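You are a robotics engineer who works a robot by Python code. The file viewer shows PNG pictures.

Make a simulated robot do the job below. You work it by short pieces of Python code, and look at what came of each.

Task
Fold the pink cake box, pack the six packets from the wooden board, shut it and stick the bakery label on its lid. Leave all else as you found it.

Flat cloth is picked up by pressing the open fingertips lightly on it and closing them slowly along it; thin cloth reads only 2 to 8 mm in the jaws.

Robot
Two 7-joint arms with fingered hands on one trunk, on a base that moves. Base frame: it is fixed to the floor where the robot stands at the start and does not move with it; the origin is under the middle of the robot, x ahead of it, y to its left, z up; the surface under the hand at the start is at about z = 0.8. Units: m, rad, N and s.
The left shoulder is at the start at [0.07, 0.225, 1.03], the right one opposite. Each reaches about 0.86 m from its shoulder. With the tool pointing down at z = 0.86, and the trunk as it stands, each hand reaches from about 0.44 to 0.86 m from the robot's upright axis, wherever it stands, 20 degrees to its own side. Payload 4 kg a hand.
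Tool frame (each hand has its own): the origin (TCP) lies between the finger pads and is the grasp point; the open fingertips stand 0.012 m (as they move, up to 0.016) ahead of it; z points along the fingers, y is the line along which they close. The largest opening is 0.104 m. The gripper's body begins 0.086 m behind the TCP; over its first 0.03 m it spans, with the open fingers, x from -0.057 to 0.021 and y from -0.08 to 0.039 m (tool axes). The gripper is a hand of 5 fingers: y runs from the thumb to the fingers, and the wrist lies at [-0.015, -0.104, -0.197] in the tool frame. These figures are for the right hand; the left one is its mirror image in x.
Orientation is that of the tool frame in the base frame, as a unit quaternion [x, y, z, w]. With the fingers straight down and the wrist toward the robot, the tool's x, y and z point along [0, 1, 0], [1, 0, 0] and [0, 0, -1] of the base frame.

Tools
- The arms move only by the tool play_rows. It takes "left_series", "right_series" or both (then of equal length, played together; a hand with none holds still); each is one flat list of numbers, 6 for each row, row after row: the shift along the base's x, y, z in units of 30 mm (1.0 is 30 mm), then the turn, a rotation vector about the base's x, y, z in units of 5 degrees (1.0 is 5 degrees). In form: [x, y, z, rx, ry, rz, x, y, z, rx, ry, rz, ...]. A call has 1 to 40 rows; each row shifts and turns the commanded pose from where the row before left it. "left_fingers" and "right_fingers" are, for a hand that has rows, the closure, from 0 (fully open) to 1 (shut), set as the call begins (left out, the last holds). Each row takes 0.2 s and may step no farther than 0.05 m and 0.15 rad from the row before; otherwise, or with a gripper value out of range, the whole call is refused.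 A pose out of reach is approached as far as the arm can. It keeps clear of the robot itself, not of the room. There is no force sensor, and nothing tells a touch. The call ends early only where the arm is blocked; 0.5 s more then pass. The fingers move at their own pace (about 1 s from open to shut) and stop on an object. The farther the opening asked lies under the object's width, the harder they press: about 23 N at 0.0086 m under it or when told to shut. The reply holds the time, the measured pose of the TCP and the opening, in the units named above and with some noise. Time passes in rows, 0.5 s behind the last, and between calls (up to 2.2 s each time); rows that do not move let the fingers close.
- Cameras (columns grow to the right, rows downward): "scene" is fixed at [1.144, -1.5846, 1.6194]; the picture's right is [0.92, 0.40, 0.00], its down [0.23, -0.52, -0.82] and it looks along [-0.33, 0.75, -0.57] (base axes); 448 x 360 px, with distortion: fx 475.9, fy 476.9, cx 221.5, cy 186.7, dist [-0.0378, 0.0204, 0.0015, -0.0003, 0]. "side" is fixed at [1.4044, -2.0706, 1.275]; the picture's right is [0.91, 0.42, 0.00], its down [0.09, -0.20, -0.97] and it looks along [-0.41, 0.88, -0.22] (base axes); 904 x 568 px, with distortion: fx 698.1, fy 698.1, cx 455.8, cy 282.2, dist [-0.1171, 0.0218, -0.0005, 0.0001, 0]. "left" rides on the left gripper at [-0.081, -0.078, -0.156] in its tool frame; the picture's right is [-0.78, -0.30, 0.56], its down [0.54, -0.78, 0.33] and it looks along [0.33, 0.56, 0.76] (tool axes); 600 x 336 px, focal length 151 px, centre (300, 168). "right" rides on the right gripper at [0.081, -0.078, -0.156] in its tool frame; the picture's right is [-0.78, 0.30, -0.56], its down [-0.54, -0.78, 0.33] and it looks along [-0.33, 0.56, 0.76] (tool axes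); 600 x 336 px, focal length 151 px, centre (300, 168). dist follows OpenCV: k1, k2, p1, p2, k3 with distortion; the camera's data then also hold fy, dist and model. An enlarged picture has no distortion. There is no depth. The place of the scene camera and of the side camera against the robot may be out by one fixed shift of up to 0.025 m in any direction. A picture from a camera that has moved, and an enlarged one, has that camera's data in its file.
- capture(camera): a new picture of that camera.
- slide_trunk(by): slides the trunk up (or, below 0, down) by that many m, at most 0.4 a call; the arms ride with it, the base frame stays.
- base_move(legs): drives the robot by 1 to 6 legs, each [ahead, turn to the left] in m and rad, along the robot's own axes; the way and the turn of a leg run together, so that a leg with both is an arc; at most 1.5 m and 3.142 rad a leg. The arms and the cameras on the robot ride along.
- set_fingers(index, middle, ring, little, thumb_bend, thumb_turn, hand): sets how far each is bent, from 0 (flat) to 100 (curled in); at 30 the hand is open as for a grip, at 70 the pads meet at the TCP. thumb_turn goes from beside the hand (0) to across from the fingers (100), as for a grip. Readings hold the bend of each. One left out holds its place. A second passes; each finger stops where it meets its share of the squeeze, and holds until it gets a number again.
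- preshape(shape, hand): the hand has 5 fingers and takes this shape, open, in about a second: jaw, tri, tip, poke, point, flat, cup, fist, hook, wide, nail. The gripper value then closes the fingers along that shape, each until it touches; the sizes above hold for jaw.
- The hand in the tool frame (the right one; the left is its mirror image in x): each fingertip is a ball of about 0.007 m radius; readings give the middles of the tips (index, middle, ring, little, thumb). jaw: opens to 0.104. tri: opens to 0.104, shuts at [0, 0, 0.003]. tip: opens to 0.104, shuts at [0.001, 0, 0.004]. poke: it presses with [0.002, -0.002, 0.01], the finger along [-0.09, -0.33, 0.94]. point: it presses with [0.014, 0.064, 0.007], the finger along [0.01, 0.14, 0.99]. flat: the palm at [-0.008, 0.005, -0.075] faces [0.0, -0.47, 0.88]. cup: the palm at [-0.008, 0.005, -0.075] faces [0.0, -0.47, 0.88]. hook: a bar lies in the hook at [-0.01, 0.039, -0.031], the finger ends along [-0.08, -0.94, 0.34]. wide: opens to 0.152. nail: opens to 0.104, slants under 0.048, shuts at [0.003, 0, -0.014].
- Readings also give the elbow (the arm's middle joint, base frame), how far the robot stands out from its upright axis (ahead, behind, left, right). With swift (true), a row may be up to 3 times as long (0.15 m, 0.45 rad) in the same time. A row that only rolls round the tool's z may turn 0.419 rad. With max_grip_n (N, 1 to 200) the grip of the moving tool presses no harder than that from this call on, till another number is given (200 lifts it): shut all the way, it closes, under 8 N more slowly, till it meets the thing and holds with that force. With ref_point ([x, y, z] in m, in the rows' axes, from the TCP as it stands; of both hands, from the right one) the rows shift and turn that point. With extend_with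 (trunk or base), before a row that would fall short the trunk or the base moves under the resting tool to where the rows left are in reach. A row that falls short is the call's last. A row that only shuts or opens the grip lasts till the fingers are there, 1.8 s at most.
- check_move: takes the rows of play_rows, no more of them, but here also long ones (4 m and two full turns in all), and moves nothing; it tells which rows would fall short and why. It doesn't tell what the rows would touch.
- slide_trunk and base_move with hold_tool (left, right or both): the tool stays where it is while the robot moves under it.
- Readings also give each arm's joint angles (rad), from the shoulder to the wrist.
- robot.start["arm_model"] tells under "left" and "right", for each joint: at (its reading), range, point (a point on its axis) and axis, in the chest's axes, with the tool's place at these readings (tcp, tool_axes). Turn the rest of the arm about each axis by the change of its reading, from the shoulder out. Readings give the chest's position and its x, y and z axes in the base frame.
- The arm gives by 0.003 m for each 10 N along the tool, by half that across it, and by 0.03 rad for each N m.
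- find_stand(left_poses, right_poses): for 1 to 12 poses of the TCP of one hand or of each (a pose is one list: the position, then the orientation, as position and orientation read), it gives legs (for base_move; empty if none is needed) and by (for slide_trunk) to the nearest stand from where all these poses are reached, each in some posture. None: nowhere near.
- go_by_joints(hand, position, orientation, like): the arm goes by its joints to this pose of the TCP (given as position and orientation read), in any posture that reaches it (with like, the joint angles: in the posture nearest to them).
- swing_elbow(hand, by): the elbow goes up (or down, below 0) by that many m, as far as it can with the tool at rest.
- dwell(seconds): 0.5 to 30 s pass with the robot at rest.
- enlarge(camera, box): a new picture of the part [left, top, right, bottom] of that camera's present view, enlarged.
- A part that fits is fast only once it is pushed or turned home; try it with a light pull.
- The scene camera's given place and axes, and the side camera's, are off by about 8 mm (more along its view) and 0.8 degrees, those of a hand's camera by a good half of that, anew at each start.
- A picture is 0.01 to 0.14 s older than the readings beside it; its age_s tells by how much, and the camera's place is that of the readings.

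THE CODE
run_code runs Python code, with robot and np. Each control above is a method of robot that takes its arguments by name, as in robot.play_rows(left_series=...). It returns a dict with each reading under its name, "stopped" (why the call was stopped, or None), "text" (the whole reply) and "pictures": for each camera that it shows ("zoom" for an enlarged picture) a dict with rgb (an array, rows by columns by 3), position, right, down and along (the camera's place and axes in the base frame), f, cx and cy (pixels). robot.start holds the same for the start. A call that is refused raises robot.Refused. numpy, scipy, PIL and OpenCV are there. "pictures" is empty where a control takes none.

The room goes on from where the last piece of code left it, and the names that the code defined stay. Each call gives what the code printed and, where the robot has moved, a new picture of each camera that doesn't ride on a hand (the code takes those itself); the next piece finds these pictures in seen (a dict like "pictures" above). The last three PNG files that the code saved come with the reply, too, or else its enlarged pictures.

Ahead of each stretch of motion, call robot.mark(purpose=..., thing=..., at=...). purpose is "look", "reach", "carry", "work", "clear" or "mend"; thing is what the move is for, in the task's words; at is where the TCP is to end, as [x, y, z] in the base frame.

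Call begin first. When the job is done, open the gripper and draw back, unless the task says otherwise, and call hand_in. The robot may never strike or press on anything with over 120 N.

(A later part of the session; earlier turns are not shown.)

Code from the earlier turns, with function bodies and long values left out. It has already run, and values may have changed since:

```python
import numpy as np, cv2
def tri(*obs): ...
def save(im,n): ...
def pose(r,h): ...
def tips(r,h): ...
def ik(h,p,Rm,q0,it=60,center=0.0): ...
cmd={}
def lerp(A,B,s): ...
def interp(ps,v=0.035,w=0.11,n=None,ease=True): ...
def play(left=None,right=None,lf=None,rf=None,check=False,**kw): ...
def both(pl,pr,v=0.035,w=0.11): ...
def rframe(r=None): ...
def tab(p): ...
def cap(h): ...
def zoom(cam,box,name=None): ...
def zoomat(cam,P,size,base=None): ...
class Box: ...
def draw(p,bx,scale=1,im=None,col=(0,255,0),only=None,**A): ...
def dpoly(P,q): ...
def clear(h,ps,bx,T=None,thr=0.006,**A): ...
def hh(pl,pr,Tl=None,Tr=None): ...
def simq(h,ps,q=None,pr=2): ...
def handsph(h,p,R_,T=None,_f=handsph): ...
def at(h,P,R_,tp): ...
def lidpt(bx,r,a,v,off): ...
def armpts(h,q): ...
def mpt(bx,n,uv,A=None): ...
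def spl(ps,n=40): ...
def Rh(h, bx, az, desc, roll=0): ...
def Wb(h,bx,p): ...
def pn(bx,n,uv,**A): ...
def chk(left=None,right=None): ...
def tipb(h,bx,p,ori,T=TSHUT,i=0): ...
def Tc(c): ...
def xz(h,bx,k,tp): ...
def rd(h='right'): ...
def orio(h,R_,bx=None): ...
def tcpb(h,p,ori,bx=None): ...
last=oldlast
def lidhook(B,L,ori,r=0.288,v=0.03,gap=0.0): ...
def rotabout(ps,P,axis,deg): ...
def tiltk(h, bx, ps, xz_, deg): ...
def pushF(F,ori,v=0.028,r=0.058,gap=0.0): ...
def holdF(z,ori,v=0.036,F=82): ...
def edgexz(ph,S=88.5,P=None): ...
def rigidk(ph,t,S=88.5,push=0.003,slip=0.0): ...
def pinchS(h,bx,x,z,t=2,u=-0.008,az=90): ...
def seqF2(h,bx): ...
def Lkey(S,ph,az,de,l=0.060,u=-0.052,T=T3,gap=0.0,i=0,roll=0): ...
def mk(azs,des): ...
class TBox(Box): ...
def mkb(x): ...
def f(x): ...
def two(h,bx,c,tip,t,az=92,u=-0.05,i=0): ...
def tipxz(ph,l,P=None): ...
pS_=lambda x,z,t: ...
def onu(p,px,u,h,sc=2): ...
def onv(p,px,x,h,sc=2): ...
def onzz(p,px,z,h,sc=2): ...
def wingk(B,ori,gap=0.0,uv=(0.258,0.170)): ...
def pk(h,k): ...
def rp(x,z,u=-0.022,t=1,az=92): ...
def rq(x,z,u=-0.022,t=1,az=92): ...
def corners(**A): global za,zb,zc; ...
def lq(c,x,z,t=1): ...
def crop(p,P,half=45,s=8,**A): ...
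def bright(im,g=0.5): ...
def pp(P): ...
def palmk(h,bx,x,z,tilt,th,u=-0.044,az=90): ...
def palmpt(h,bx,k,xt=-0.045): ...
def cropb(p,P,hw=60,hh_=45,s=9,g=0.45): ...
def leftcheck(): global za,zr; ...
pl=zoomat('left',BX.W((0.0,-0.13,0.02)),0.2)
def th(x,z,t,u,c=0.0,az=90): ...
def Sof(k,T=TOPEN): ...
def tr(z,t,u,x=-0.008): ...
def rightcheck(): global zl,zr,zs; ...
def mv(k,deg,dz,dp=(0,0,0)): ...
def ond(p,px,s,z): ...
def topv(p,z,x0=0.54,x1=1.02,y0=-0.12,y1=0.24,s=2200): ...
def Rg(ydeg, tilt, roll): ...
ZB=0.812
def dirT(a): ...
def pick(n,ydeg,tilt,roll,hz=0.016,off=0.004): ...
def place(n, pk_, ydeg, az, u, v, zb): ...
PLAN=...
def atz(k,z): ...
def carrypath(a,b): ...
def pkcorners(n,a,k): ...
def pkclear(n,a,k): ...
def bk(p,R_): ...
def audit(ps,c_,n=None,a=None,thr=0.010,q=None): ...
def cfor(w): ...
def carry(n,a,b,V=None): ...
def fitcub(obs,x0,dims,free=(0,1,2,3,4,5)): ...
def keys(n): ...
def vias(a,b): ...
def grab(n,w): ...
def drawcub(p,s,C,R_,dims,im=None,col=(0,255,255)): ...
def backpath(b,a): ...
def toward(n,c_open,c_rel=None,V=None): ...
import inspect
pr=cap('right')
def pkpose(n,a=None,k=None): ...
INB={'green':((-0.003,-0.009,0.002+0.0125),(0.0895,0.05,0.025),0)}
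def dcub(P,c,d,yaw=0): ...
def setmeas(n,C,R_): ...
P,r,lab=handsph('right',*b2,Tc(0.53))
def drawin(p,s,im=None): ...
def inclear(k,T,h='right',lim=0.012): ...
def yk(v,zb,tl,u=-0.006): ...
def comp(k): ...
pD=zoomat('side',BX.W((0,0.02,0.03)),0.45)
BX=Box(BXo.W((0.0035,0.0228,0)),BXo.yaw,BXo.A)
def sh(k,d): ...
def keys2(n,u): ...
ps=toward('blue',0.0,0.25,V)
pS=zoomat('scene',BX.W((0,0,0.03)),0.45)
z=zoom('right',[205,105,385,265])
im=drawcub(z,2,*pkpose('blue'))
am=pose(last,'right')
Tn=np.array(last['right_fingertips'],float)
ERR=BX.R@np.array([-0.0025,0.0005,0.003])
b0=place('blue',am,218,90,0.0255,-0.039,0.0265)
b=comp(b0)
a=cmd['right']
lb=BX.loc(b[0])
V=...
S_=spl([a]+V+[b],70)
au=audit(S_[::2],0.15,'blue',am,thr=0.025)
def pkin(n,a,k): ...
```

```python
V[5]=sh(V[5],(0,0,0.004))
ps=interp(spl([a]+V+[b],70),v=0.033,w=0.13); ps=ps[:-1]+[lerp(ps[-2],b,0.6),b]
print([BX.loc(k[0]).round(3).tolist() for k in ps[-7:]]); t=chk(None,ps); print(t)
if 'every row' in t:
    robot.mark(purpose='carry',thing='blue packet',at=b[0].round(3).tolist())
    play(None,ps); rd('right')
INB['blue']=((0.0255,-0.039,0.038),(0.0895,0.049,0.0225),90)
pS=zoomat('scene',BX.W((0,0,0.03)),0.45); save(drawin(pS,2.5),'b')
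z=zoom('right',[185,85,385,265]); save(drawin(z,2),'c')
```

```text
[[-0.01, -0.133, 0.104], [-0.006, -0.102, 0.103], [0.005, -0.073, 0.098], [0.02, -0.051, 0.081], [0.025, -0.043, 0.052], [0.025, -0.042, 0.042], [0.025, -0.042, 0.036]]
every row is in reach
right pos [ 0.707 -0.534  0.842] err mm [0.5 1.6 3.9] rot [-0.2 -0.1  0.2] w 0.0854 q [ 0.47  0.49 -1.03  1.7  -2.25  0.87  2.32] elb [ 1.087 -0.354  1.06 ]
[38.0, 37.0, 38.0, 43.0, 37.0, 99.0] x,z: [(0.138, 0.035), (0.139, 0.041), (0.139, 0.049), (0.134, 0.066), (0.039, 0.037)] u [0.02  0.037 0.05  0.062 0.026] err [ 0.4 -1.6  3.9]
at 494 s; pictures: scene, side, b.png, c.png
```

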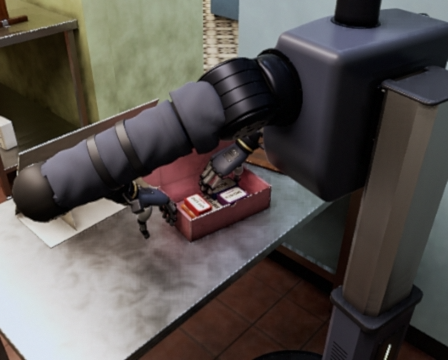

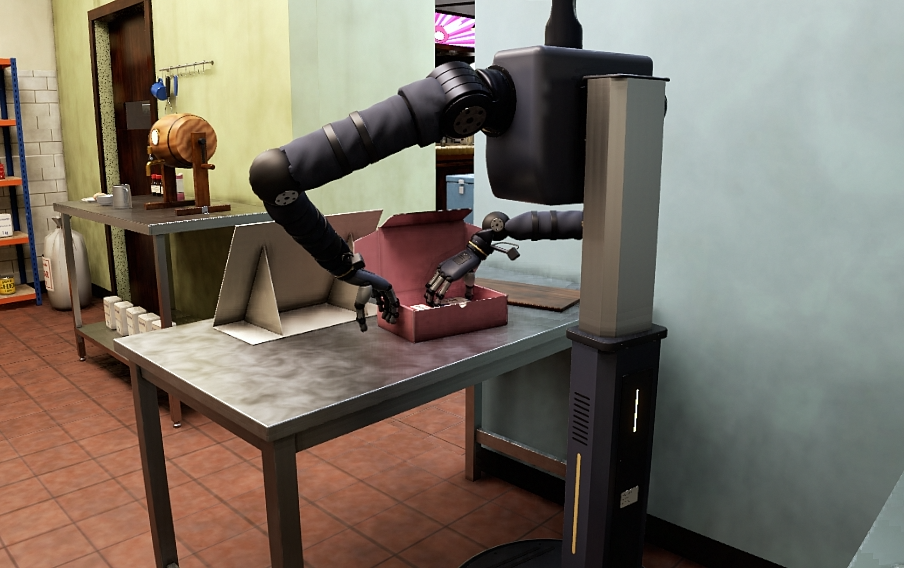

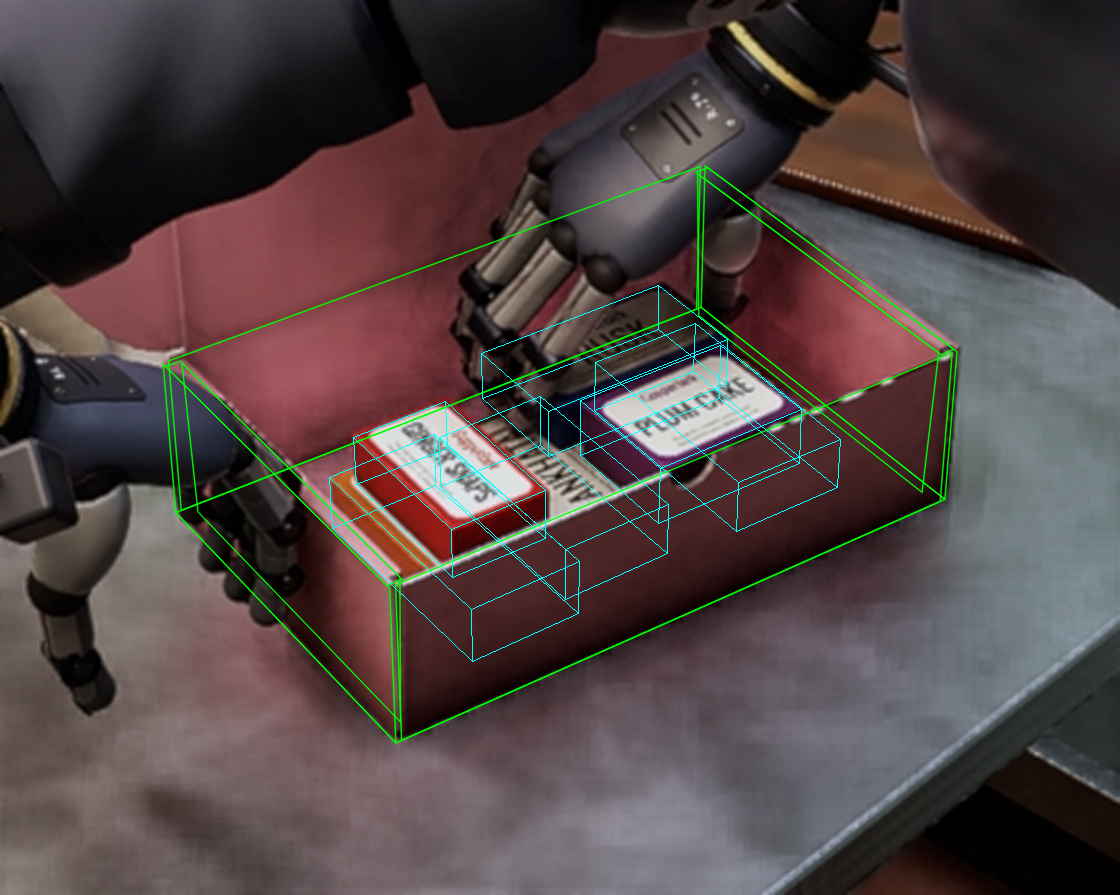

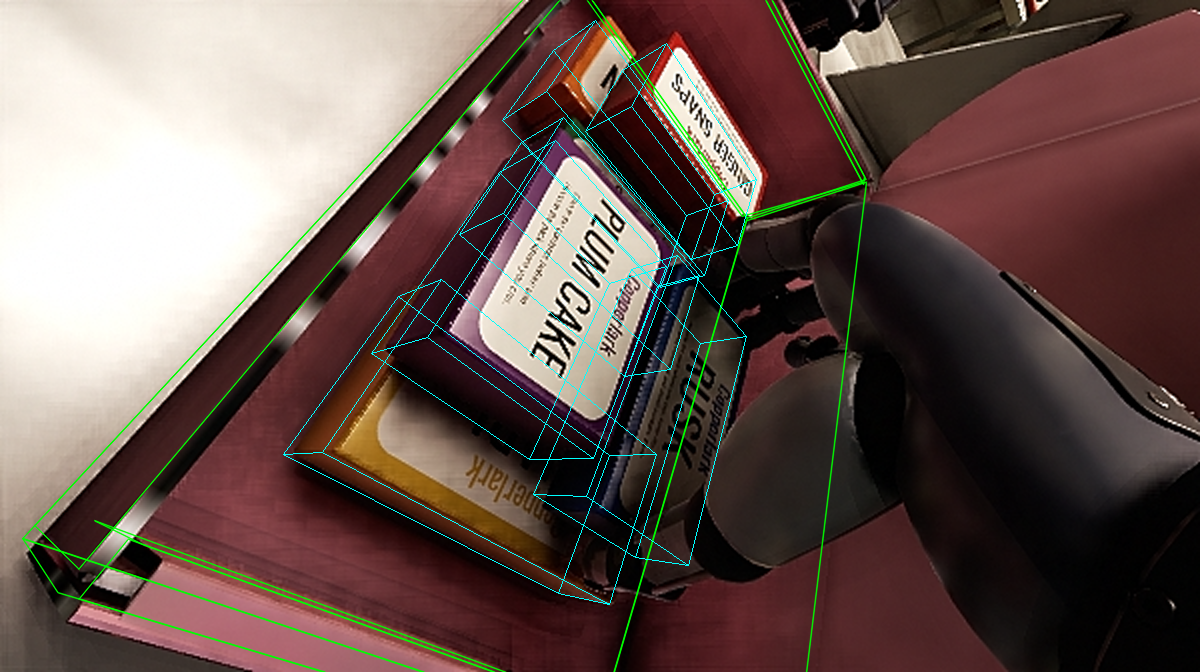

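```python
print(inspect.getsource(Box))
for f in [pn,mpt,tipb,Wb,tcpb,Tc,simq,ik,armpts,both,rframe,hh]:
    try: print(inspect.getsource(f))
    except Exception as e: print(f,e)
print(BX.A); P=BX.polys()
for n in ('L','W1','W2','T','B','F'): print(n,BX.loc(P[n]).round(4).tolist())
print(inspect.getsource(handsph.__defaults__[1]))
pD=zoomat('side',BX.W((0.08,0,0.17)),0.55); save(draw(pD,BX,1.3,only=('L','W1','W2','T')),'a')
pS=zoomat('scene',BX.W((0.08,0,0.15)),0.55); save(draw(pS,BX,2.5,only=('L','W1','W2','T')),'b')
pl=cap('left'); pr=cap('right'); save(np.vstack([draw(pl,BX,2,only=('L','W1','W2','T')),draw(pr,BX,2,only=('L','W1','W2','T'))]),'c')
```

```text
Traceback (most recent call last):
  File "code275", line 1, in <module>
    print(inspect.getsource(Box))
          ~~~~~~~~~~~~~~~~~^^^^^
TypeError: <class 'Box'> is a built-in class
at 494 s; pictures: none, as the robot has not moved
```

```python
print([k for k in vars(Box) if k[0]!='_'])
print(BX.A); P=BX.polys()
for n in ('L','W1','W2','T','B','F'): print(n,BX.loc(P[n]).round(4).tolist())
pD=zoomat('side',BX.W((0.08,0,0.17)),0.55); save(draw(pD,BX,1.3,only=('L','W1','W2','T')),'a')
pS=zoomat('scene',BX.W((0.08,0,0.15)),0.55); save(draw(pS,BX,2.5,only=('L','W1','W2','T')),'b')
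pl=cap('left'); pr=cap('right'); save(np.vstack([draw(pl,BX,2,only=('L','W1','W2','T')),draw(pr,BX,2,only=('L','W1','W2','T'))]),'c')
```

```text
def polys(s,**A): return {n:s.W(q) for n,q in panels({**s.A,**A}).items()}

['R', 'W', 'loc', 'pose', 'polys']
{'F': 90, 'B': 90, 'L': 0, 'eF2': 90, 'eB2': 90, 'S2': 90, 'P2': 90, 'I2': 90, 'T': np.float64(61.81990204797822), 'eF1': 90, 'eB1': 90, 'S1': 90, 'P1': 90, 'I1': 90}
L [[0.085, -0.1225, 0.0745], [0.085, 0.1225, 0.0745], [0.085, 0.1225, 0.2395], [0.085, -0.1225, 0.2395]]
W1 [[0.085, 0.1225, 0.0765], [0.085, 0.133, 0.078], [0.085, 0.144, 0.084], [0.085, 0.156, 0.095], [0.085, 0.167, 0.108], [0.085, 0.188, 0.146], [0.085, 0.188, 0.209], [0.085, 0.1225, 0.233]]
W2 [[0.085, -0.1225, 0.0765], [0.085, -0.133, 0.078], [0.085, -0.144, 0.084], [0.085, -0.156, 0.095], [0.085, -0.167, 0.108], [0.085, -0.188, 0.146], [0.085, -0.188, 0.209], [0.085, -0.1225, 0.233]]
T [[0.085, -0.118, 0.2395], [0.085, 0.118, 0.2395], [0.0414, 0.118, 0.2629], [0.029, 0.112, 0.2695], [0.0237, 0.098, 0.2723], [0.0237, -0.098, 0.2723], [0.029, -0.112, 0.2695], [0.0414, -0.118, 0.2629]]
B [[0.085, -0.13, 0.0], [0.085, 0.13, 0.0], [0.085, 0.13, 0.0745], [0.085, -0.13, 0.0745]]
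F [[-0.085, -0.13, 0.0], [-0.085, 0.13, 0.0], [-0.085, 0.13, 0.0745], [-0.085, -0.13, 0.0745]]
at 494 s; pictures: a.png, b.png, c.png
```

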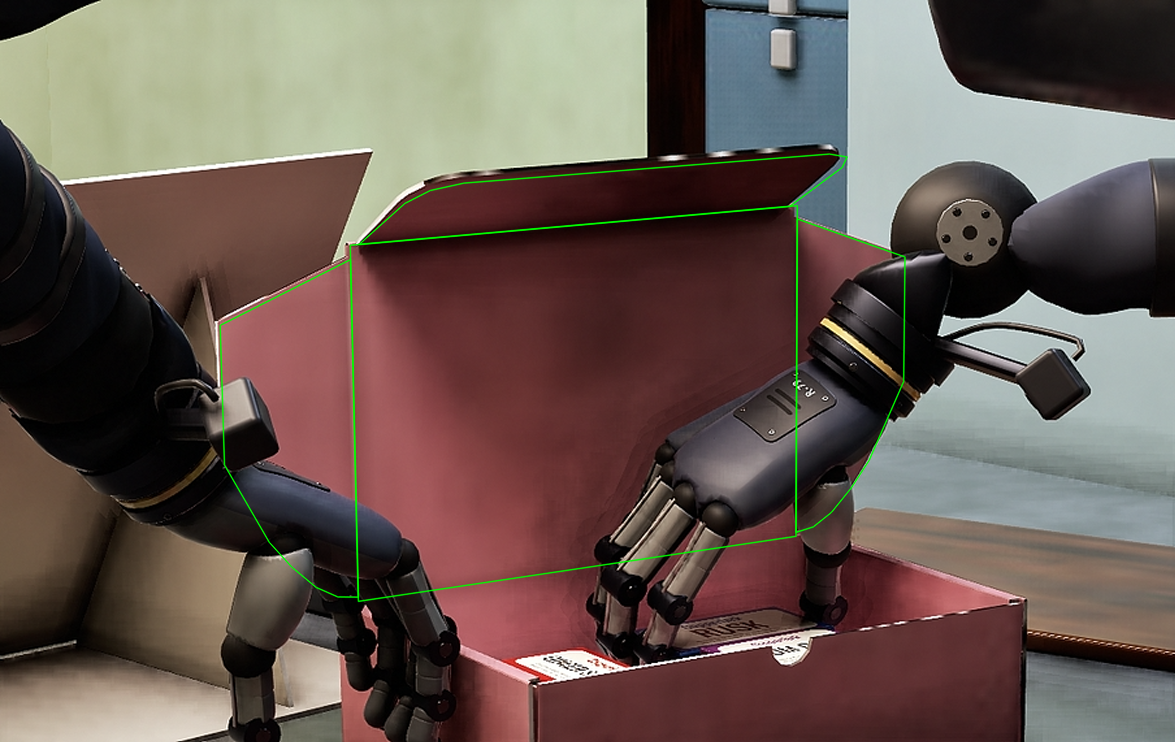

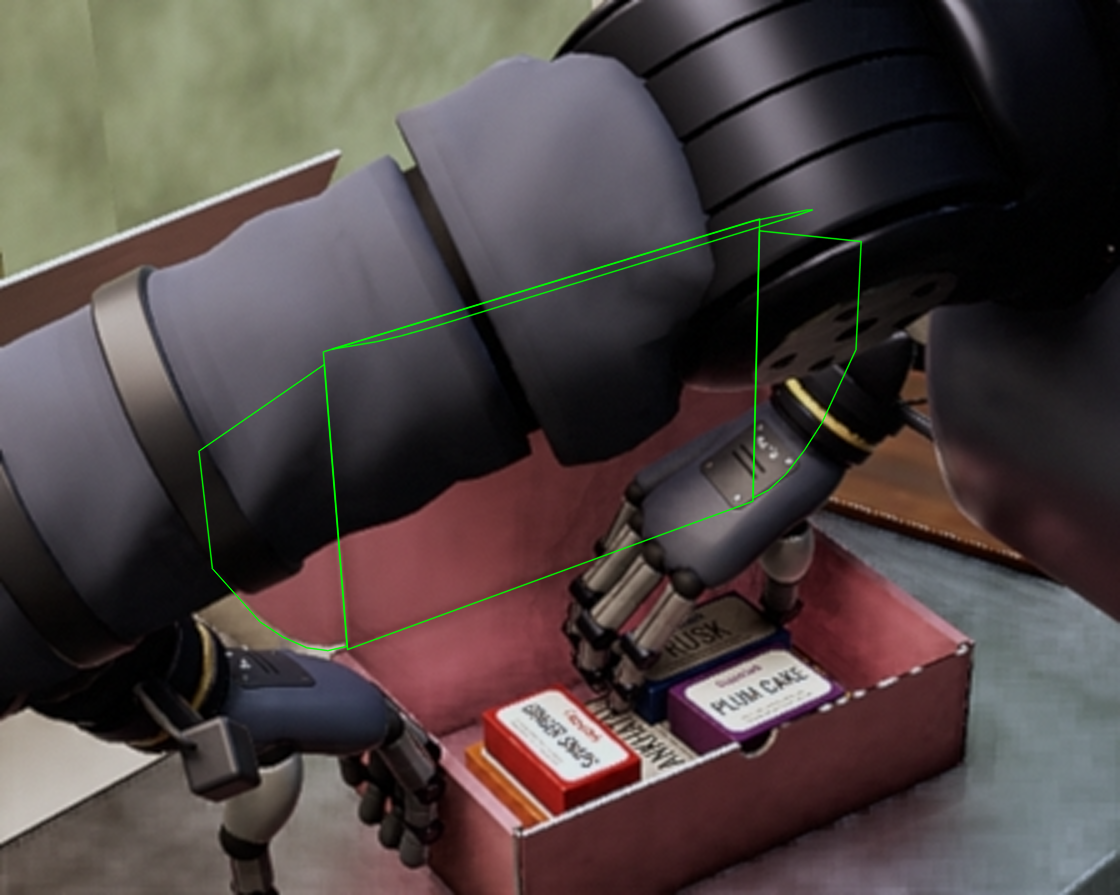

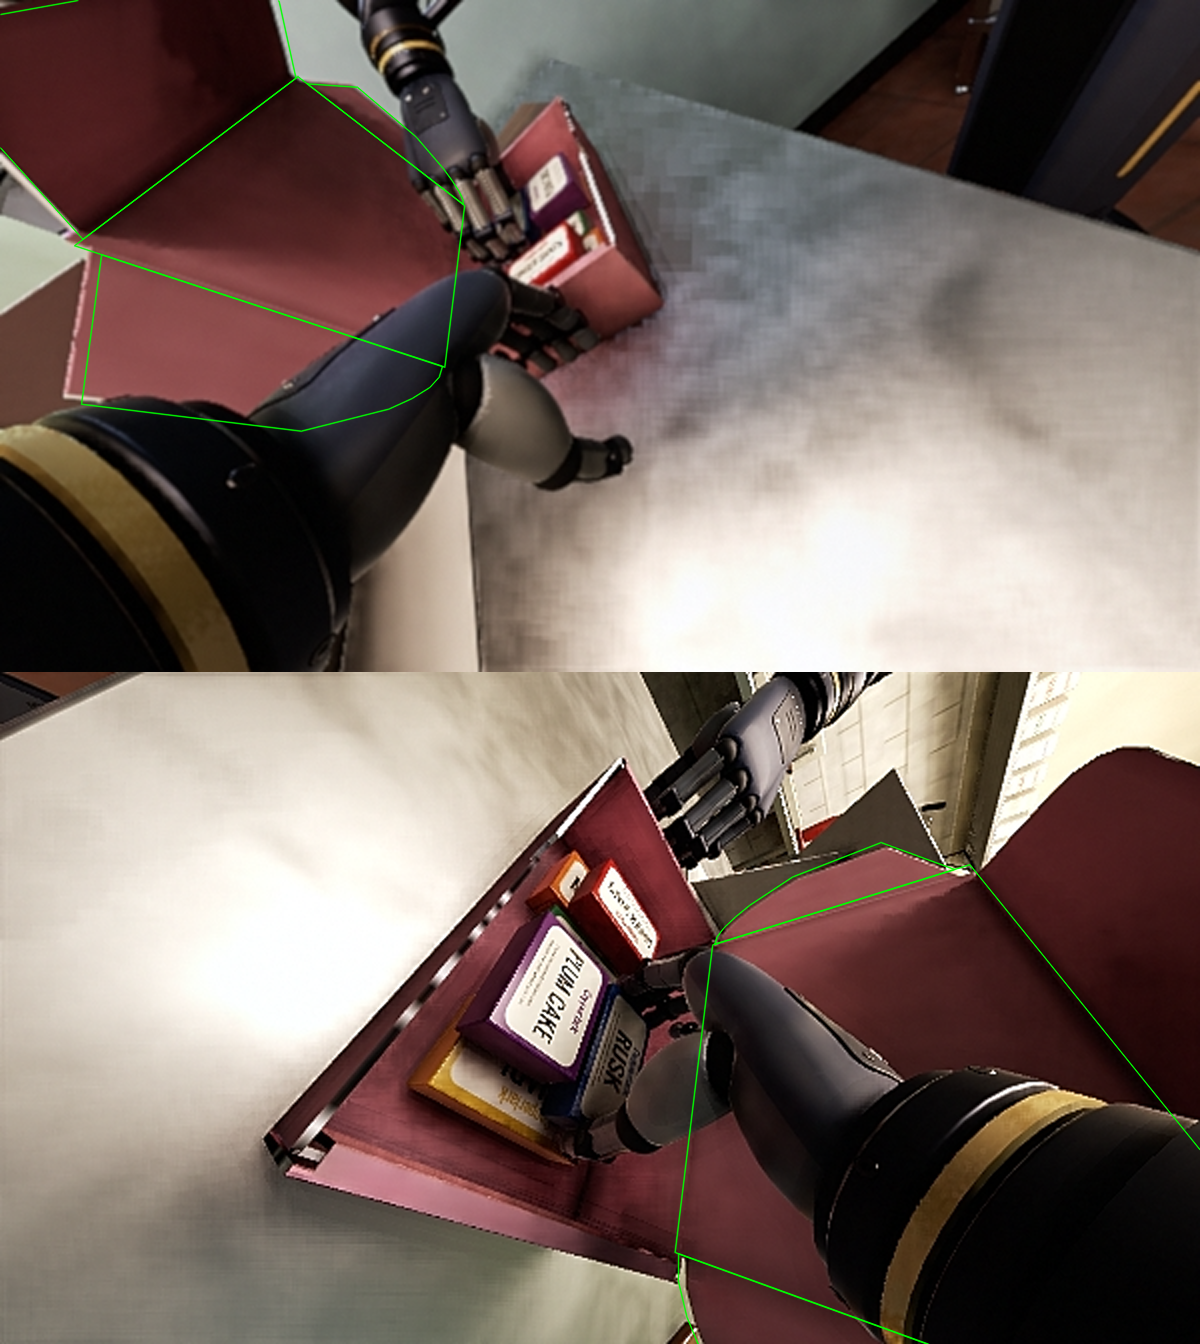

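```python
BX.A['T']=59.0
O1=(146,28,0); C1=0.2; T1=Tc(C1)
def wingtip(W,L=0,s=0.088,ov=0.016,gap=0.0,al=29):
    a=np.radians(al); w_=np.radians(W); f=np.array([np.cos(a),-np.sin(a)]); no=np.array([np.sin(a),np.cos(a)])
    w=np.array([-np.sin(w_),np.cos(w_)]); m=np.array([np.cos(w_),np.sin(w_)]); W0=90-al
    if W<=W0: p=0.0655*w+ov*f+(0.0088+gap)*no
    else: p=(0.0655-ov)*w+(0.0088+gap)*m
    l=np.radians(L)   # p[0]: behind the lid plane (+), p[1]: outward from the wing's crease
    return np.array([0.085-s*np.sin(l)+p[0]*np.cos(l),0.1225+p[1],0.0745+s*np.cos(l)+p[0]*np.sin(l)])
def wkey(h,W,L=0,ori=O1,T=T1,**kw): return tipb(h,BX,wingtip(W,L,**kw),ori,T,0)
for h in ('left','right'):
    print(h)
    for W,L in ((0,0),(20,0),(40,0),(60,0),(80,0),(96,0),(96,20),(96,40),(96,52)):
        k=wkey(h,W,L); print(W,L,wingtip(W,L).round(3),{m:v for m,v in clear(h,k,BX,T1,0.008,W1=W,W2=W,L=L).items() if m[0]!='e'})
    simq(h,[wkey(h,W,L) for W,L in ((0,0),(0,0),(40,0),(96,0),(96,25),(96,52))],pr=1)
```

```text
left
0 0 [0.103 0.188 0.162] {'W1:f0': -1, 'W1:f0tip': 3}
20 0 [0.081 0.184 0.162] {'W1:f0': 0, 'W1:f0tip': 3}
40 0 [0.061 0.173 0.162] {'W1:f0': 0, 'W1:f0tip': 3}
60 0 [0.047 0.155 0.162] {'W1:f0': 0, 'W1:f0tip': 0}
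80 0 [0.038 0.14  0.162] {'W1:f0': 5, 'W1:f0tip': 2}
96 0 [0.035 0.126 0.162] {'W1:f0tip': 2}
96 20 [0.008 0.126 0.14 ] {'W1:f0': 7, 'W1:f0tip': 2}
96 40 [-0.01   0.126  0.11 ] {'W1:f0': 7, 'W1:f0tip': 2}
96 52 [-0.015  0.126  0.089] {'P1:f0tip': 7, 'I1:f0tip': 7, 'W1:f0': 6, 'W1:f0tip': 2}
0 [-0.01  1.1  -0.58  1.89 -0.48  0.02  1.37] 0.0 0.63 elb [0.086 0.514 1.158] wr [0.337 0.37  1.046] 0.408
1 [-0.    1.1  -0.58  1.89 -0.39  0.02  1.28] 0.0 0.63 elb [0.086 0.514 1.158] wr [0.337 0.37  1.046] 0.408
2 [-0.23  1.08 -0.43  2.01 -0.36 -0.03  1.17] 0.0 0.5 elb [0.05  0.512 1.155] wr [0.295 0.355 1.046] 0.376
3 [-0.25  1.01 -0.49  2.12 -0.37 -0.17  1.1 ] 0.0 0.39 elb [0.042 0.5   1.137] wr [0.269 0.308 1.046] 0.348
4 [-0.43  0.9  -0.38  2.1  -0.45 -0.08  1.04] 0.0 0.42 elb [-0.001  0.48   1.12 ] wr [0.236 0.308 1.016] 0.355
5 [-0.5   0.77 -0.34  1.98 -0.49  0.04  0.94] 0.0 0.54 elb [-0.028  0.45   1.096] wr [0.219 0.308 0.972] 0.386
right
0 0 [0.103 0.188 0.162] {'W2:f0': -1, 'W2:f0tip': 3}
20 0 [0.081 0.184 0.162] {'W2:f0': 0, 'W2:f0tip': 3}
40 0 [0.061 0.173 0.162] {'W2:f0': 0, 'W2:f0tip': 3}
60 0 [0.047 0.155 0.162] {'W2:f0': 0, 'W2:f0tip': 0}
80 0 [0.038 0.14  0.162] {'W2:f0': 5, 'W2:f0tip': 2}
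96 0 [0.035 0.126 0.162] {'W2:f0tip': 2}
96 20 [0.008 0.126 0.14 ] {'W2:f0': 7, 'W2:f0tip': 2}
96 40 [-0.01   0.126  0.11 ] {'W2:f0': 7, 'W2:f0tip': 2}
96 52 [-0.015  0.126  0.089] {'P2:f0tip': 7, 'I2:f0tip': 7, 'W2:f0': 6, 'W2:f0tip': 2}
0 [-0.19  0.45 -0.06  1.95 -2.03  0.59  2.42] 0.0 0.56 elb [ 0.034 -0.368  1.023] wr [ 0.338 -0.31   1.045] 0.392
1 [-0.19  0.31  0.04  1.95 -2.04  0.72  2.32] 0.0 0.56 elb [ 0.031 -0.328  1.007] wr [ 0.338 -0.31   1.045] 0.392
2 [-0.32  0.21  0.1   2.07 -2.07  0.77  2.26] 0.0 0.44 elb [-0.012 -0.295  1.006] wr [ 0.296 -0.294  1.045] 0.361
3 [-0.39  0.05  0.05  2.15 -2.21  0.8   2.23] 0.0 0.36 elb [-0.038 -0.241  1.007] wr [ 0.27  -0.248  1.045] 0.339
4 [-0.51  0.08  0.03  2.13 -2.09  0.68  2.09] 0.0 0.39 elb [-0.073 -0.251  1.022] wr [ 0.237 -0.248  1.016] 0.346
5 [-0.55  0.19 -0.06  2.01 -1.9   0.49  1.92] 0.0 0.51 elb [-0.083 -0.285  1.032] wr [ 0.22  -0.248  0.972] 0.378
at 494 s; pictures: none, as the robot has not moved
```

```python
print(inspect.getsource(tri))
Pt=tri([(pD,(np.array((372,150))-0.15)/1.3),(pS,(np.array((340,152))-0.75)/2.5)]); Pt=Pt[0] if isinstance(Pt,tuple) else Pt
print('stand corner',tab(Pt),Pt[2],BX.loc(Pt))
def lidpt(L,r,v,n=0.0):
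    l=np.radians(L); return np.array([0.085-r*np.sin(l)+n*np.cos(l),v,0.0745+r*np.cos(l)+n*np.sin(l)])
def flappt(L,T,e,v,n=0.0):
    t=np.radians(L+T); return lidpt(L,0.165,v)+np.array([-e*np.sin(t)+n*np.cos(t),0,e*np.cos(t)+n*np.sin(t)])
def onpanel(h,P,nrm,ori,T,i,panel,gap=0.001,**A):
    k=at(h,BX.W(P),Rh(h,BX,*ori),T[i]); n_=BX.R@nrm; q=BX.polys(**A)[panel]; k=(k[0]+n_*0.04,k[1])
    for _ in range(30):
        Pp,r,lab=handsph(h,*k,T); d=dpoly(Pp,q)-r-gap
        if abs(d.min())<1e-4: break
        k=(k[0]-n_*d.min(),k[1])
    return k,lab[d.argmin()]
def fkey(L,T,e,v,ori,Tt,i=2,gap=0.001):
    t=np.radians(L+T); return onpanel('right',flappt(L,T,e,v),np.array([np.cos(t),0,np.sin(t)]),ori,Tt,i,'T',gap,L=L,T=T,W1=88,W2=88)
def cl2(h,k,Tt,thr=0.01,**A):
    b=Box(BX.o,BX.yaw,{**BX.A,'W1':88,'W2':88,**A}); return {m:v for m,v in clear(h,k,b,Tt,thr).items() if m[0]!='e'}
q0=simq('right',[wkey('right',96,52)],pr=9)
for ori in ((146,28,0),(146,15,0),(160,15,0),(160,28,0),(175,20,0)):
    print('--',ori)
    ks=[]
    for L,T,e in ((60,59,0.058),(60,85,0.056),(60,110,0.054),(69.5,105,0.044)):
        k,lb_=fkey(L,T,e,0.0,ori,T1); ks.append(k); print(L,T,lb_,cl2('right',k,T1,0.006,L=L,T=T))
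    simq('right',ks,q0,pr=3)
```

```text
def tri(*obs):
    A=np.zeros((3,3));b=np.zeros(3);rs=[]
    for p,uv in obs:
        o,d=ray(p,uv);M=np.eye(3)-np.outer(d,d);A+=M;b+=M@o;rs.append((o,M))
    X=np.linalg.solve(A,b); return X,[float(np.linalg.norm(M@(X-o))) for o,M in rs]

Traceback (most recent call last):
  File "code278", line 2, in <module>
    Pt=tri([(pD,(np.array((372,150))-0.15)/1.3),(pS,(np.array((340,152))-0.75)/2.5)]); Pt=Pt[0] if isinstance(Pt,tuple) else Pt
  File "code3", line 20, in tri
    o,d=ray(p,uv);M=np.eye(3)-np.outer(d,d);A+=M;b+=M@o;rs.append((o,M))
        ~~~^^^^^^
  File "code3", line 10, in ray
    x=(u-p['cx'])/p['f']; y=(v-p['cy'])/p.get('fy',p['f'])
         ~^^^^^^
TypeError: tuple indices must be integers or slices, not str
at 494 s; pictures: none, as the robot has not moved
```

```python
Pt,res=tri((pD,(np.array((372,150))-0.15)/1.3),(pS,(np.array((340,152))-0.75)/2.5))
print('stand corner',tab(Pt),Pt[2],BX.loc(Pt),res)
def lidpt(L,r,v,n=0.0):
    l=np.radians(L); return np.array([0.085-r*np.sin(l)+n*np.cos(l),v,0.0745+r*np.cos(l)+n*np.sin(l)])
def flappt(L,T,e,v,n=0.0):
    t=np.radians(L+T); return lidpt(L,0.165,v)+np.array([-e*np.sin(t)+n*np.cos(t),0,e*np.cos(t)+n*np.sin(t)])
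def onpanel(h,P,nrm,ori,Tt,i,panel,gap=0.001,**A):
    k=at(h,BX.W(P),Rh(h,BX,*ori),Tt[i]); n_=BX.R@nrm; q=BX.polys(**A)[panel]; k=(k[0]+n_*0.04,k[1])
    for _ in range(30):
        Pp,r,lab=handsph(h,*k,Tt); d=dpoly(Pp,q)-r-gap
        if abs(d.min())<1e-4: break
        k=(k[0]-n_*d.min(),k[1])
    return k,lab[d.argmin()]
def fkey(L,T,e,v,ori,Tt,i=2,gap=0.001):
    t=np.radians(L+T); return onpanel('right',flappt(L,T,e,v),np.array([np.cos(t),0,np.sin(t)]),ori,Tt,i,'T',gap,L=L,T=T,W1=88,W2=88)
def cl2(h,k,Tt,thr=0.01,**A):
    b=Box(BX.o,BX.yaw,{**BX.A,'W1':88,'W2':88,**A}); return {m:v for m,v in clear(h,k,b,Tt,thr).items() if m[0]!='e'}
q0=simq('right',[wkey('right',96,52)],pr=9)
for ori in ((146,28,0),(146,15,0),(160,15,0),(160,28,0),(175,20,0)):
    print('--',ori)
    ks=[]
    for L,T,e in ((60,59,0.058),(60,85,0.056),(60,110,0.054),(69.5,105,0.044)):
        k,lb_=fkey(L,T,e,0.0,ori,T1); ks.append(k); print(L,T,lb_,cl2('right',k,T1,0.006,L=L,T=T))
    simq('right',ks,q0,pr=3)
```

```text
stand corner [ 0.632 -0.309] 1.0645664804573145 [0.224 0.036 0.263] [1.6770577323226092e-06, 1.6770577322144749e-06]
0 [-0.52  0.39 -0.21  2.01 -1.96  0.29  2.12] 0.0 0.51 elb [-0.067 -0.346  1.043] wr [ 0.22  -0.248  0.972] 0.378
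-- (146, 28, 0)
60 59 f2tip {'T:f1tip': 2, 'T:f2tip': 1}
60 85 f2tip {'T:f1tip': 6, 'T:f2tip': 1}
60 110 f2tip {'T:f3tip': 5, 'T:f2tip': 1}
69.5 105 f2tip {'F:f1tip': 5, 'T:f3tip': 4, 'T:f2tip': 1}
0 [-0.94 -0.14 -0.39  2.18 -2.25  0.35  1.73] 0.0 0.21 elb [-0.182 -0.17   1.112] wr [ 0.103 -0.094  1.017] 0.331
3 [-0.78 -0.13 -0.35  2.   -2.11  0.32  1.66] 0.0 0.28 elb [-0.147 -0.177  1.074] wr [ 0.134 -0.093  0.969] 0.379
-- (146, 15, 0)
60 59 f2tip {'T:f1tip': 2, 'T:f2tip': 1}
60 85 f2tip {'T:f1tip': 5, 'T:f2tip': 1}
60 110 f2tip {'T:f2tip': 1}
69.5 105 f2tip {'F:f1tip': 5, 'T:f3tip': 6, 'T:f2tip': 1}
0 [-0.33  0.54 -1.11  2.   -1.75 -0.59  1.76] 0.0 0.51 elb [-0.016 -0.38   1.039] wr [ 0.094 -0.1    0.961] 0.38
3 [-0.03  0.56 -1.36  1.81 -1.67 -0.78  1.92] 0.0 0.7 elb [ 0.064 -0.382  1.028] wr [ 0.124 -0.1    0.913] 0.427
-- (160, 15, 0)
60 59 f1tip {'T:f1tip': 1, 'T:f2tip': 2, 'T:f0tip': 5}
60 85 f2tip {'T:f1tip': 2, 'T:f2tip': 1}
60 110 f2tip {'T:f1tip': 4, 'T:f2tip': 1}
69.5 105 f2tip {'F:f1tip': 3, 'T:f1tip': 4, 'T:f2tip': 1}
0 [-0.46  0.34 -1.06  1.92 -1.83 -0.76  1.69] 0.0 0.59 elb [-0.061 -0.319  1.03 ] wr [ 0.068 -0.044  0.962] 0.4
3 [-0.13  0.39 -1.32  1.74 -1.64 -0.99  1.8 ] 0.0 0.78 elb [ 0.035 -0.333  1.008] wr [ 0.099 -0.044  0.913] 0.445
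-- (160, 28, 0)
60 59 f1tip {'T:f1tip': 1, 'T:f2tip': 2, 'T:f0tip': 5}
60 85 f2tip {'T:f1tip': 2, 'T:f2tip': 1}
60 110 f2tip {'T:f1tip': 5, 'T:f2tip': 1}
69.5 105 f2tip {'F:f1tip': 3, 'T:f1tip': 5, 'T:f2tip': 1}
0 [-1.01 -0.23 -0.51  2.1  -2.03  0.04  1.44] 0.0 0.14 elb [-0.191 -0.139  1.135] wr [ 0.079 -0.04   1.018] 0.353
3 [-0.63  0.1  -0.73  1.93 -1.47 -0.4   1.23] 0.0 0.51 elb [-0.111 -0.246  1.043] wr [ 0.11  -0.04   0.969] 0.397
-- (175, 20, 0)
60 59 f1tip {'T:f1tip': 1, 'T:f2tip': 4, 'T:f0tip': 3}
60 85 f1tip {'T:f1tip': 1, 'T:f2tip': 3, 'T:f0tip': 3}
60 110 f1tip {'T:f1tip': 1, 'T:f2tip': 2, 'T:f0tip': 3}
69.5 105 f1tip {'F:f1tip': 3, 'F:f0tip': 4, 'T:f1tip': 1, 'T:f2tip': 2, 'T:f0tip': 3}
0 [-0.6   0.08 -0.98  1.86 -1.87 -0.87  1.57] 0.0 0.48 elb [-0.108 -0.236  1.04 ] wr [0.059 0.021 0.986] 0.414
3 [-0.22  0.2  -1.25  1.69 -1.57 -1.17  1.64] 0.0 0.6 elb [ 0.004 -0.271  0.998] wr [0.09  0.021 0.935] 0.456
at 494 s; pictures: none, as the robot has not moved
```

```python
def rb(h,p,R_): return (Wb(h,BX,p),R_)
def pre(h,out=0.016,back=0.0):
    a=np.radians(29); P=wingtip(0)+np.r_[out*np.array([np.sin(a),np.cos(a)])-back*np.array([np.cos(a),-np.sin(a)]),0]; return tipb(h,BX,P,O1,T1,0)
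b=cmd['right']; lb=BX.loc(b[0]); kr=pre('right',0.010); kl=pre('left',0.010); l0=cmd['left']
Rm=lambda f: lerp(b,kr,f)[1]; Lm=lambda f: lerp(l0,kl,f)[1]
print(BX.loc(kr[0]),BX.loc(l0[0]))
VR=[b,bk((lb[0]-0.002,lb[1]-0.002,0.062),b[1]),bk((0.002,-0.075,0.097),b[1]),bk((-0.015,-0.15,0.115),Rm(0.15)),bk((0.0,-0.225,0.125),Rm(0.55)),pre('right',0.026,0.025),kr]
VL=[l0,bk((-0.030,0.205,0.055),Lm(0.05)),bk((0.0,0.235,0.10),Lm(0.55)),pre('left',0.026,0.025),kl]
SR=spl(VR,60); SL=spl(VL,60); PL,PR=both(SL,SR,0.034,0.12); print(len(PL),chk(PL,PR))
def aud2(h,S_,Ts,thr=0.012,**A):
    out={}; bb=Box(BX.o,BX.yaw,{**BX.A,**A})
    for k in S_:
        for Tt in Ts:
            for m,v in clear(h,k,bb,Tt,thr).items():
                if m[0]!='e': out[m]=min(out.get(m,99),v)
    return out
print(aud2('right',SR[::2],[Tc(0.05),T1])); print(aud2('left',SL[6::2],[Tc(0.45),T1])); print(audit(SR[::2],0.1))
seqW=[(W,0) for W in (0,20,40,60,80,96)]+[(96,L) for L in (15,30,42,52)]
WL=[wkey('left',*x) for x in seqW]; WR=[wkey('right',*x) for x in seqW]
OL=(105,58,0); CL=0.6; TL=Tc(CL)
def lkey(L,r=0.085,v=-0.012,gap=0.001,ori=OL,Tt=TL):
    l=np.radians(L); return onpanel('left',lidpt(L,r,v),np.array([np.cos(l),0,np.sin(l)]),ori,Tt,0,'L',gap,L=L)
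for L in (52,60,70,80,90): k,lb_=lkey(L); print(L,lb_,BX.loc(k[0]).round(3),cl2('left',k,TL,0.008,L=L,T=90))
FR=[sh(WR[-1],(0,-0.03,0.01)),sh(WR[-1],(-0.07,-0.04,0.08)),fkey(60,59,0.058,0,O1,T1,gap=0.02)[0]]+[fkey(L,T,e,0,O1,T1)[0] for L,T,e in ((60,59,0.058),(60,85,0.056),(60,110,0.054),(69.5,105,0.044))]
FL=[sh(WL[-1],(0,0.03,0.01)),sh(WL[-1],(0.02,0.03,0.09)),lkey(52,gap=0.02)[0]]+[lkey(L)[0] for L in (60,60,60,69.5)]
print(chk(PL[::3]+WL+FL,PR[::3]+WR+FR)); print([hh(a_,b_,TL,T1) for a_,b_ in zip(FL,FR)])
```

```text
[ 0.076 -0.226  0.14 ] [-0.034  0.192  0.045]
15 every row is in reach
{'P2:thtip': 7, 'I2:thtip': 7, 'S2:thtip': 10}
{}
{'P2:thtip': 8, 'I2:thtip': 8}
52 thtip [0.027 0.017 0.144] {'L:thtip': 1}
60 thtip [0.018 0.017 0.135] {'L:thtip': 1}
70 thtip [0.009 0.017 0.122] {'L:thtip': 1, 'L:f0tip': 7}
80 thtip [0.002 0.017 0.107] {'L:thtip': 1, 'L:f1tip': 7, 'L:f0tip': 6}
90 thtip [-0.002  0.017  0.091] {'L:thtip': 1, 'L:f1tip': 3, 'L:f2tip': 7, 'L:f0tip': 4}
every row is in reach
[(308, 'f0tip', 'f0tip'), (326, 'f0tip', 'f0tip'), (132, 'cam', 'f1'), (114, 'cam', 'f1'), (103, 'thtip', 'f2tip'), (84, 'f0tip', 'f3tip'), (83, 'f0tip', 'f3tip')]
at 494 s; pictures: scene, side
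```

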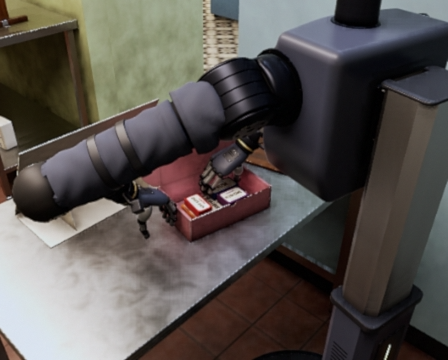

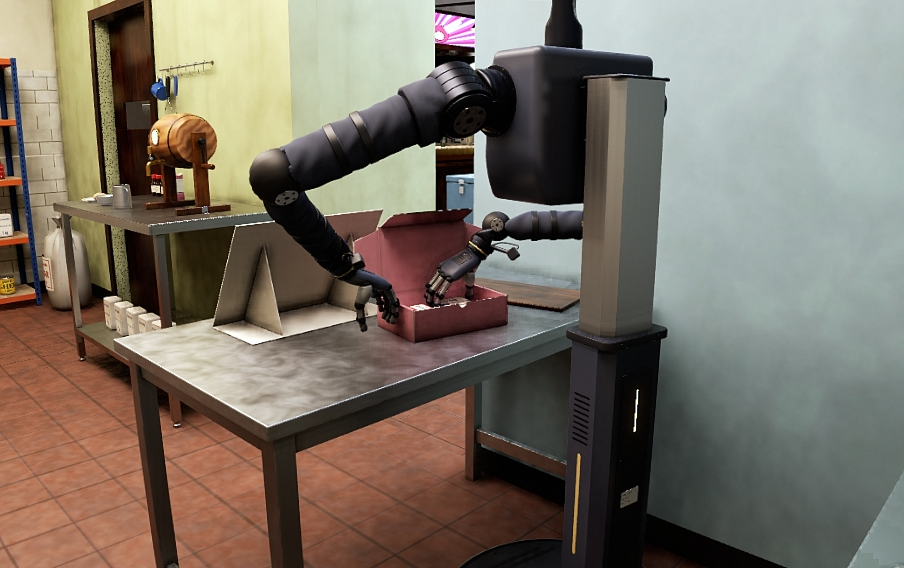

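```python
robot.mark(purpose='clear',thing='blue packet',at=PR[2][0].round(3).tolist())
play(None,[cmd['right']],rf=0.04); w=last['right_gripper_width']; print(w, BX.loc(PR[2][0]),BX.loc(PL[2][0]))
if w>0.094:
    play(PL[:3],PR[:3])
    robot.mark(purpose='reach',thing='wings of the lid',at=kr[0].round(3).tolist())
    play(PL[3:],PR[3:],lf=C1,rf=C1)
    for h in('left','right'): print(h,BX.loc(tips(last,h)).round(4).tolist(),clear(h,pose(last,h),BX,None,0.02))
ON=('L','W1','W2','T')
pD=zoomat('side',BX.W((0.05,0,0.13)),0.6); save(draw(pD,BX,1.3,only=ON),'a')
pS=zoomat('scene',BX.W((0.03,0,0.10)),0.55); save(draw(pS,BX,2.5,only=ON),'b')
pl=zoom('left',[200,40,480,220]); pr=zoom('right',[120,40,400,220]); save(np.vstack([draw(pl,BX,2,only=ON),draw(pr,BX,2,only=ON)]),'c')
```

```text
right pos [ 0.707 -0.535  0.841] err mm [0.9 1.  3.1] rot [-0.  -0.3  0.3] w 0.1 q [ 0.47  0.49 -1.03  1.7  -2.25  0.87  2.32] elb [ 1.087 -0.354  1.06 ]
0.1 [ 0.001 -0.076  0.098] [-0.022  0.216  0.069]
left pos [ 0.612 -0.781  0.87 ] err mm [-0.8 -0.9 -0.5] rot [-0.1  0.1  0.1] w 0.0568 q [ 0.62  1.21 -1.3   1.78 -1.09  0.54  1.74] elb [ 0.677 -1.15   1.212]
right pos [ 0.746 -0.521  0.901] err mm [ 1.9 -2.7  1.7] rot [ 0.2 -0.2 -0.1] w 0.099 q [ 0.46  0.64 -0.98  1.96 -2.25  0.98  2.44] elb [ 1.116 -0.323  1.079]
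left pos [ 0.525 -0.739  0.941] err mm [ 1.6 -0.3  0.1] rot [ 0.3 -0.2 -0.1] w 0.0827 q [ 0.    1.11 -0.58  1.86 -0.22  0.04  1.13] elb [ 0.74  -1.174  1.163]
right pos [ 0.758 -0.353  0.942] err mm [ 0.3 -0.9  1.1] rot [ 0.1 -0.3  0.3] w 0.0843 q [ 0.45  1.14 -1.16  1.94 -0.95 -0.24  1.96] elb [ 1.224 -0.261  1.184]
left [[0.1052, 0.1967, 0.1627], [0.1152, 0.2104, 0.1633], [0.1237, 0.2265, 0.1672], [0.1261, 0.2427, 0.1804], [0.0412, 0.2477, 0.1082]] {'W1:f0': 8, 'W1:f0tip': 9}
right [[0.109, -0.1943, 0.1661], [0.1161, -0.2103, 0.1648], [0.1242, -0.2255, 0.1686], [0.1257, -0.241, 0.1815], [0.0431, -0.2463, 0.1118]] {'W2:f0': 8, 'W2:f0tip': 11}
at 500 s; pictures: scene, side, a.png, b.png, c.png
```

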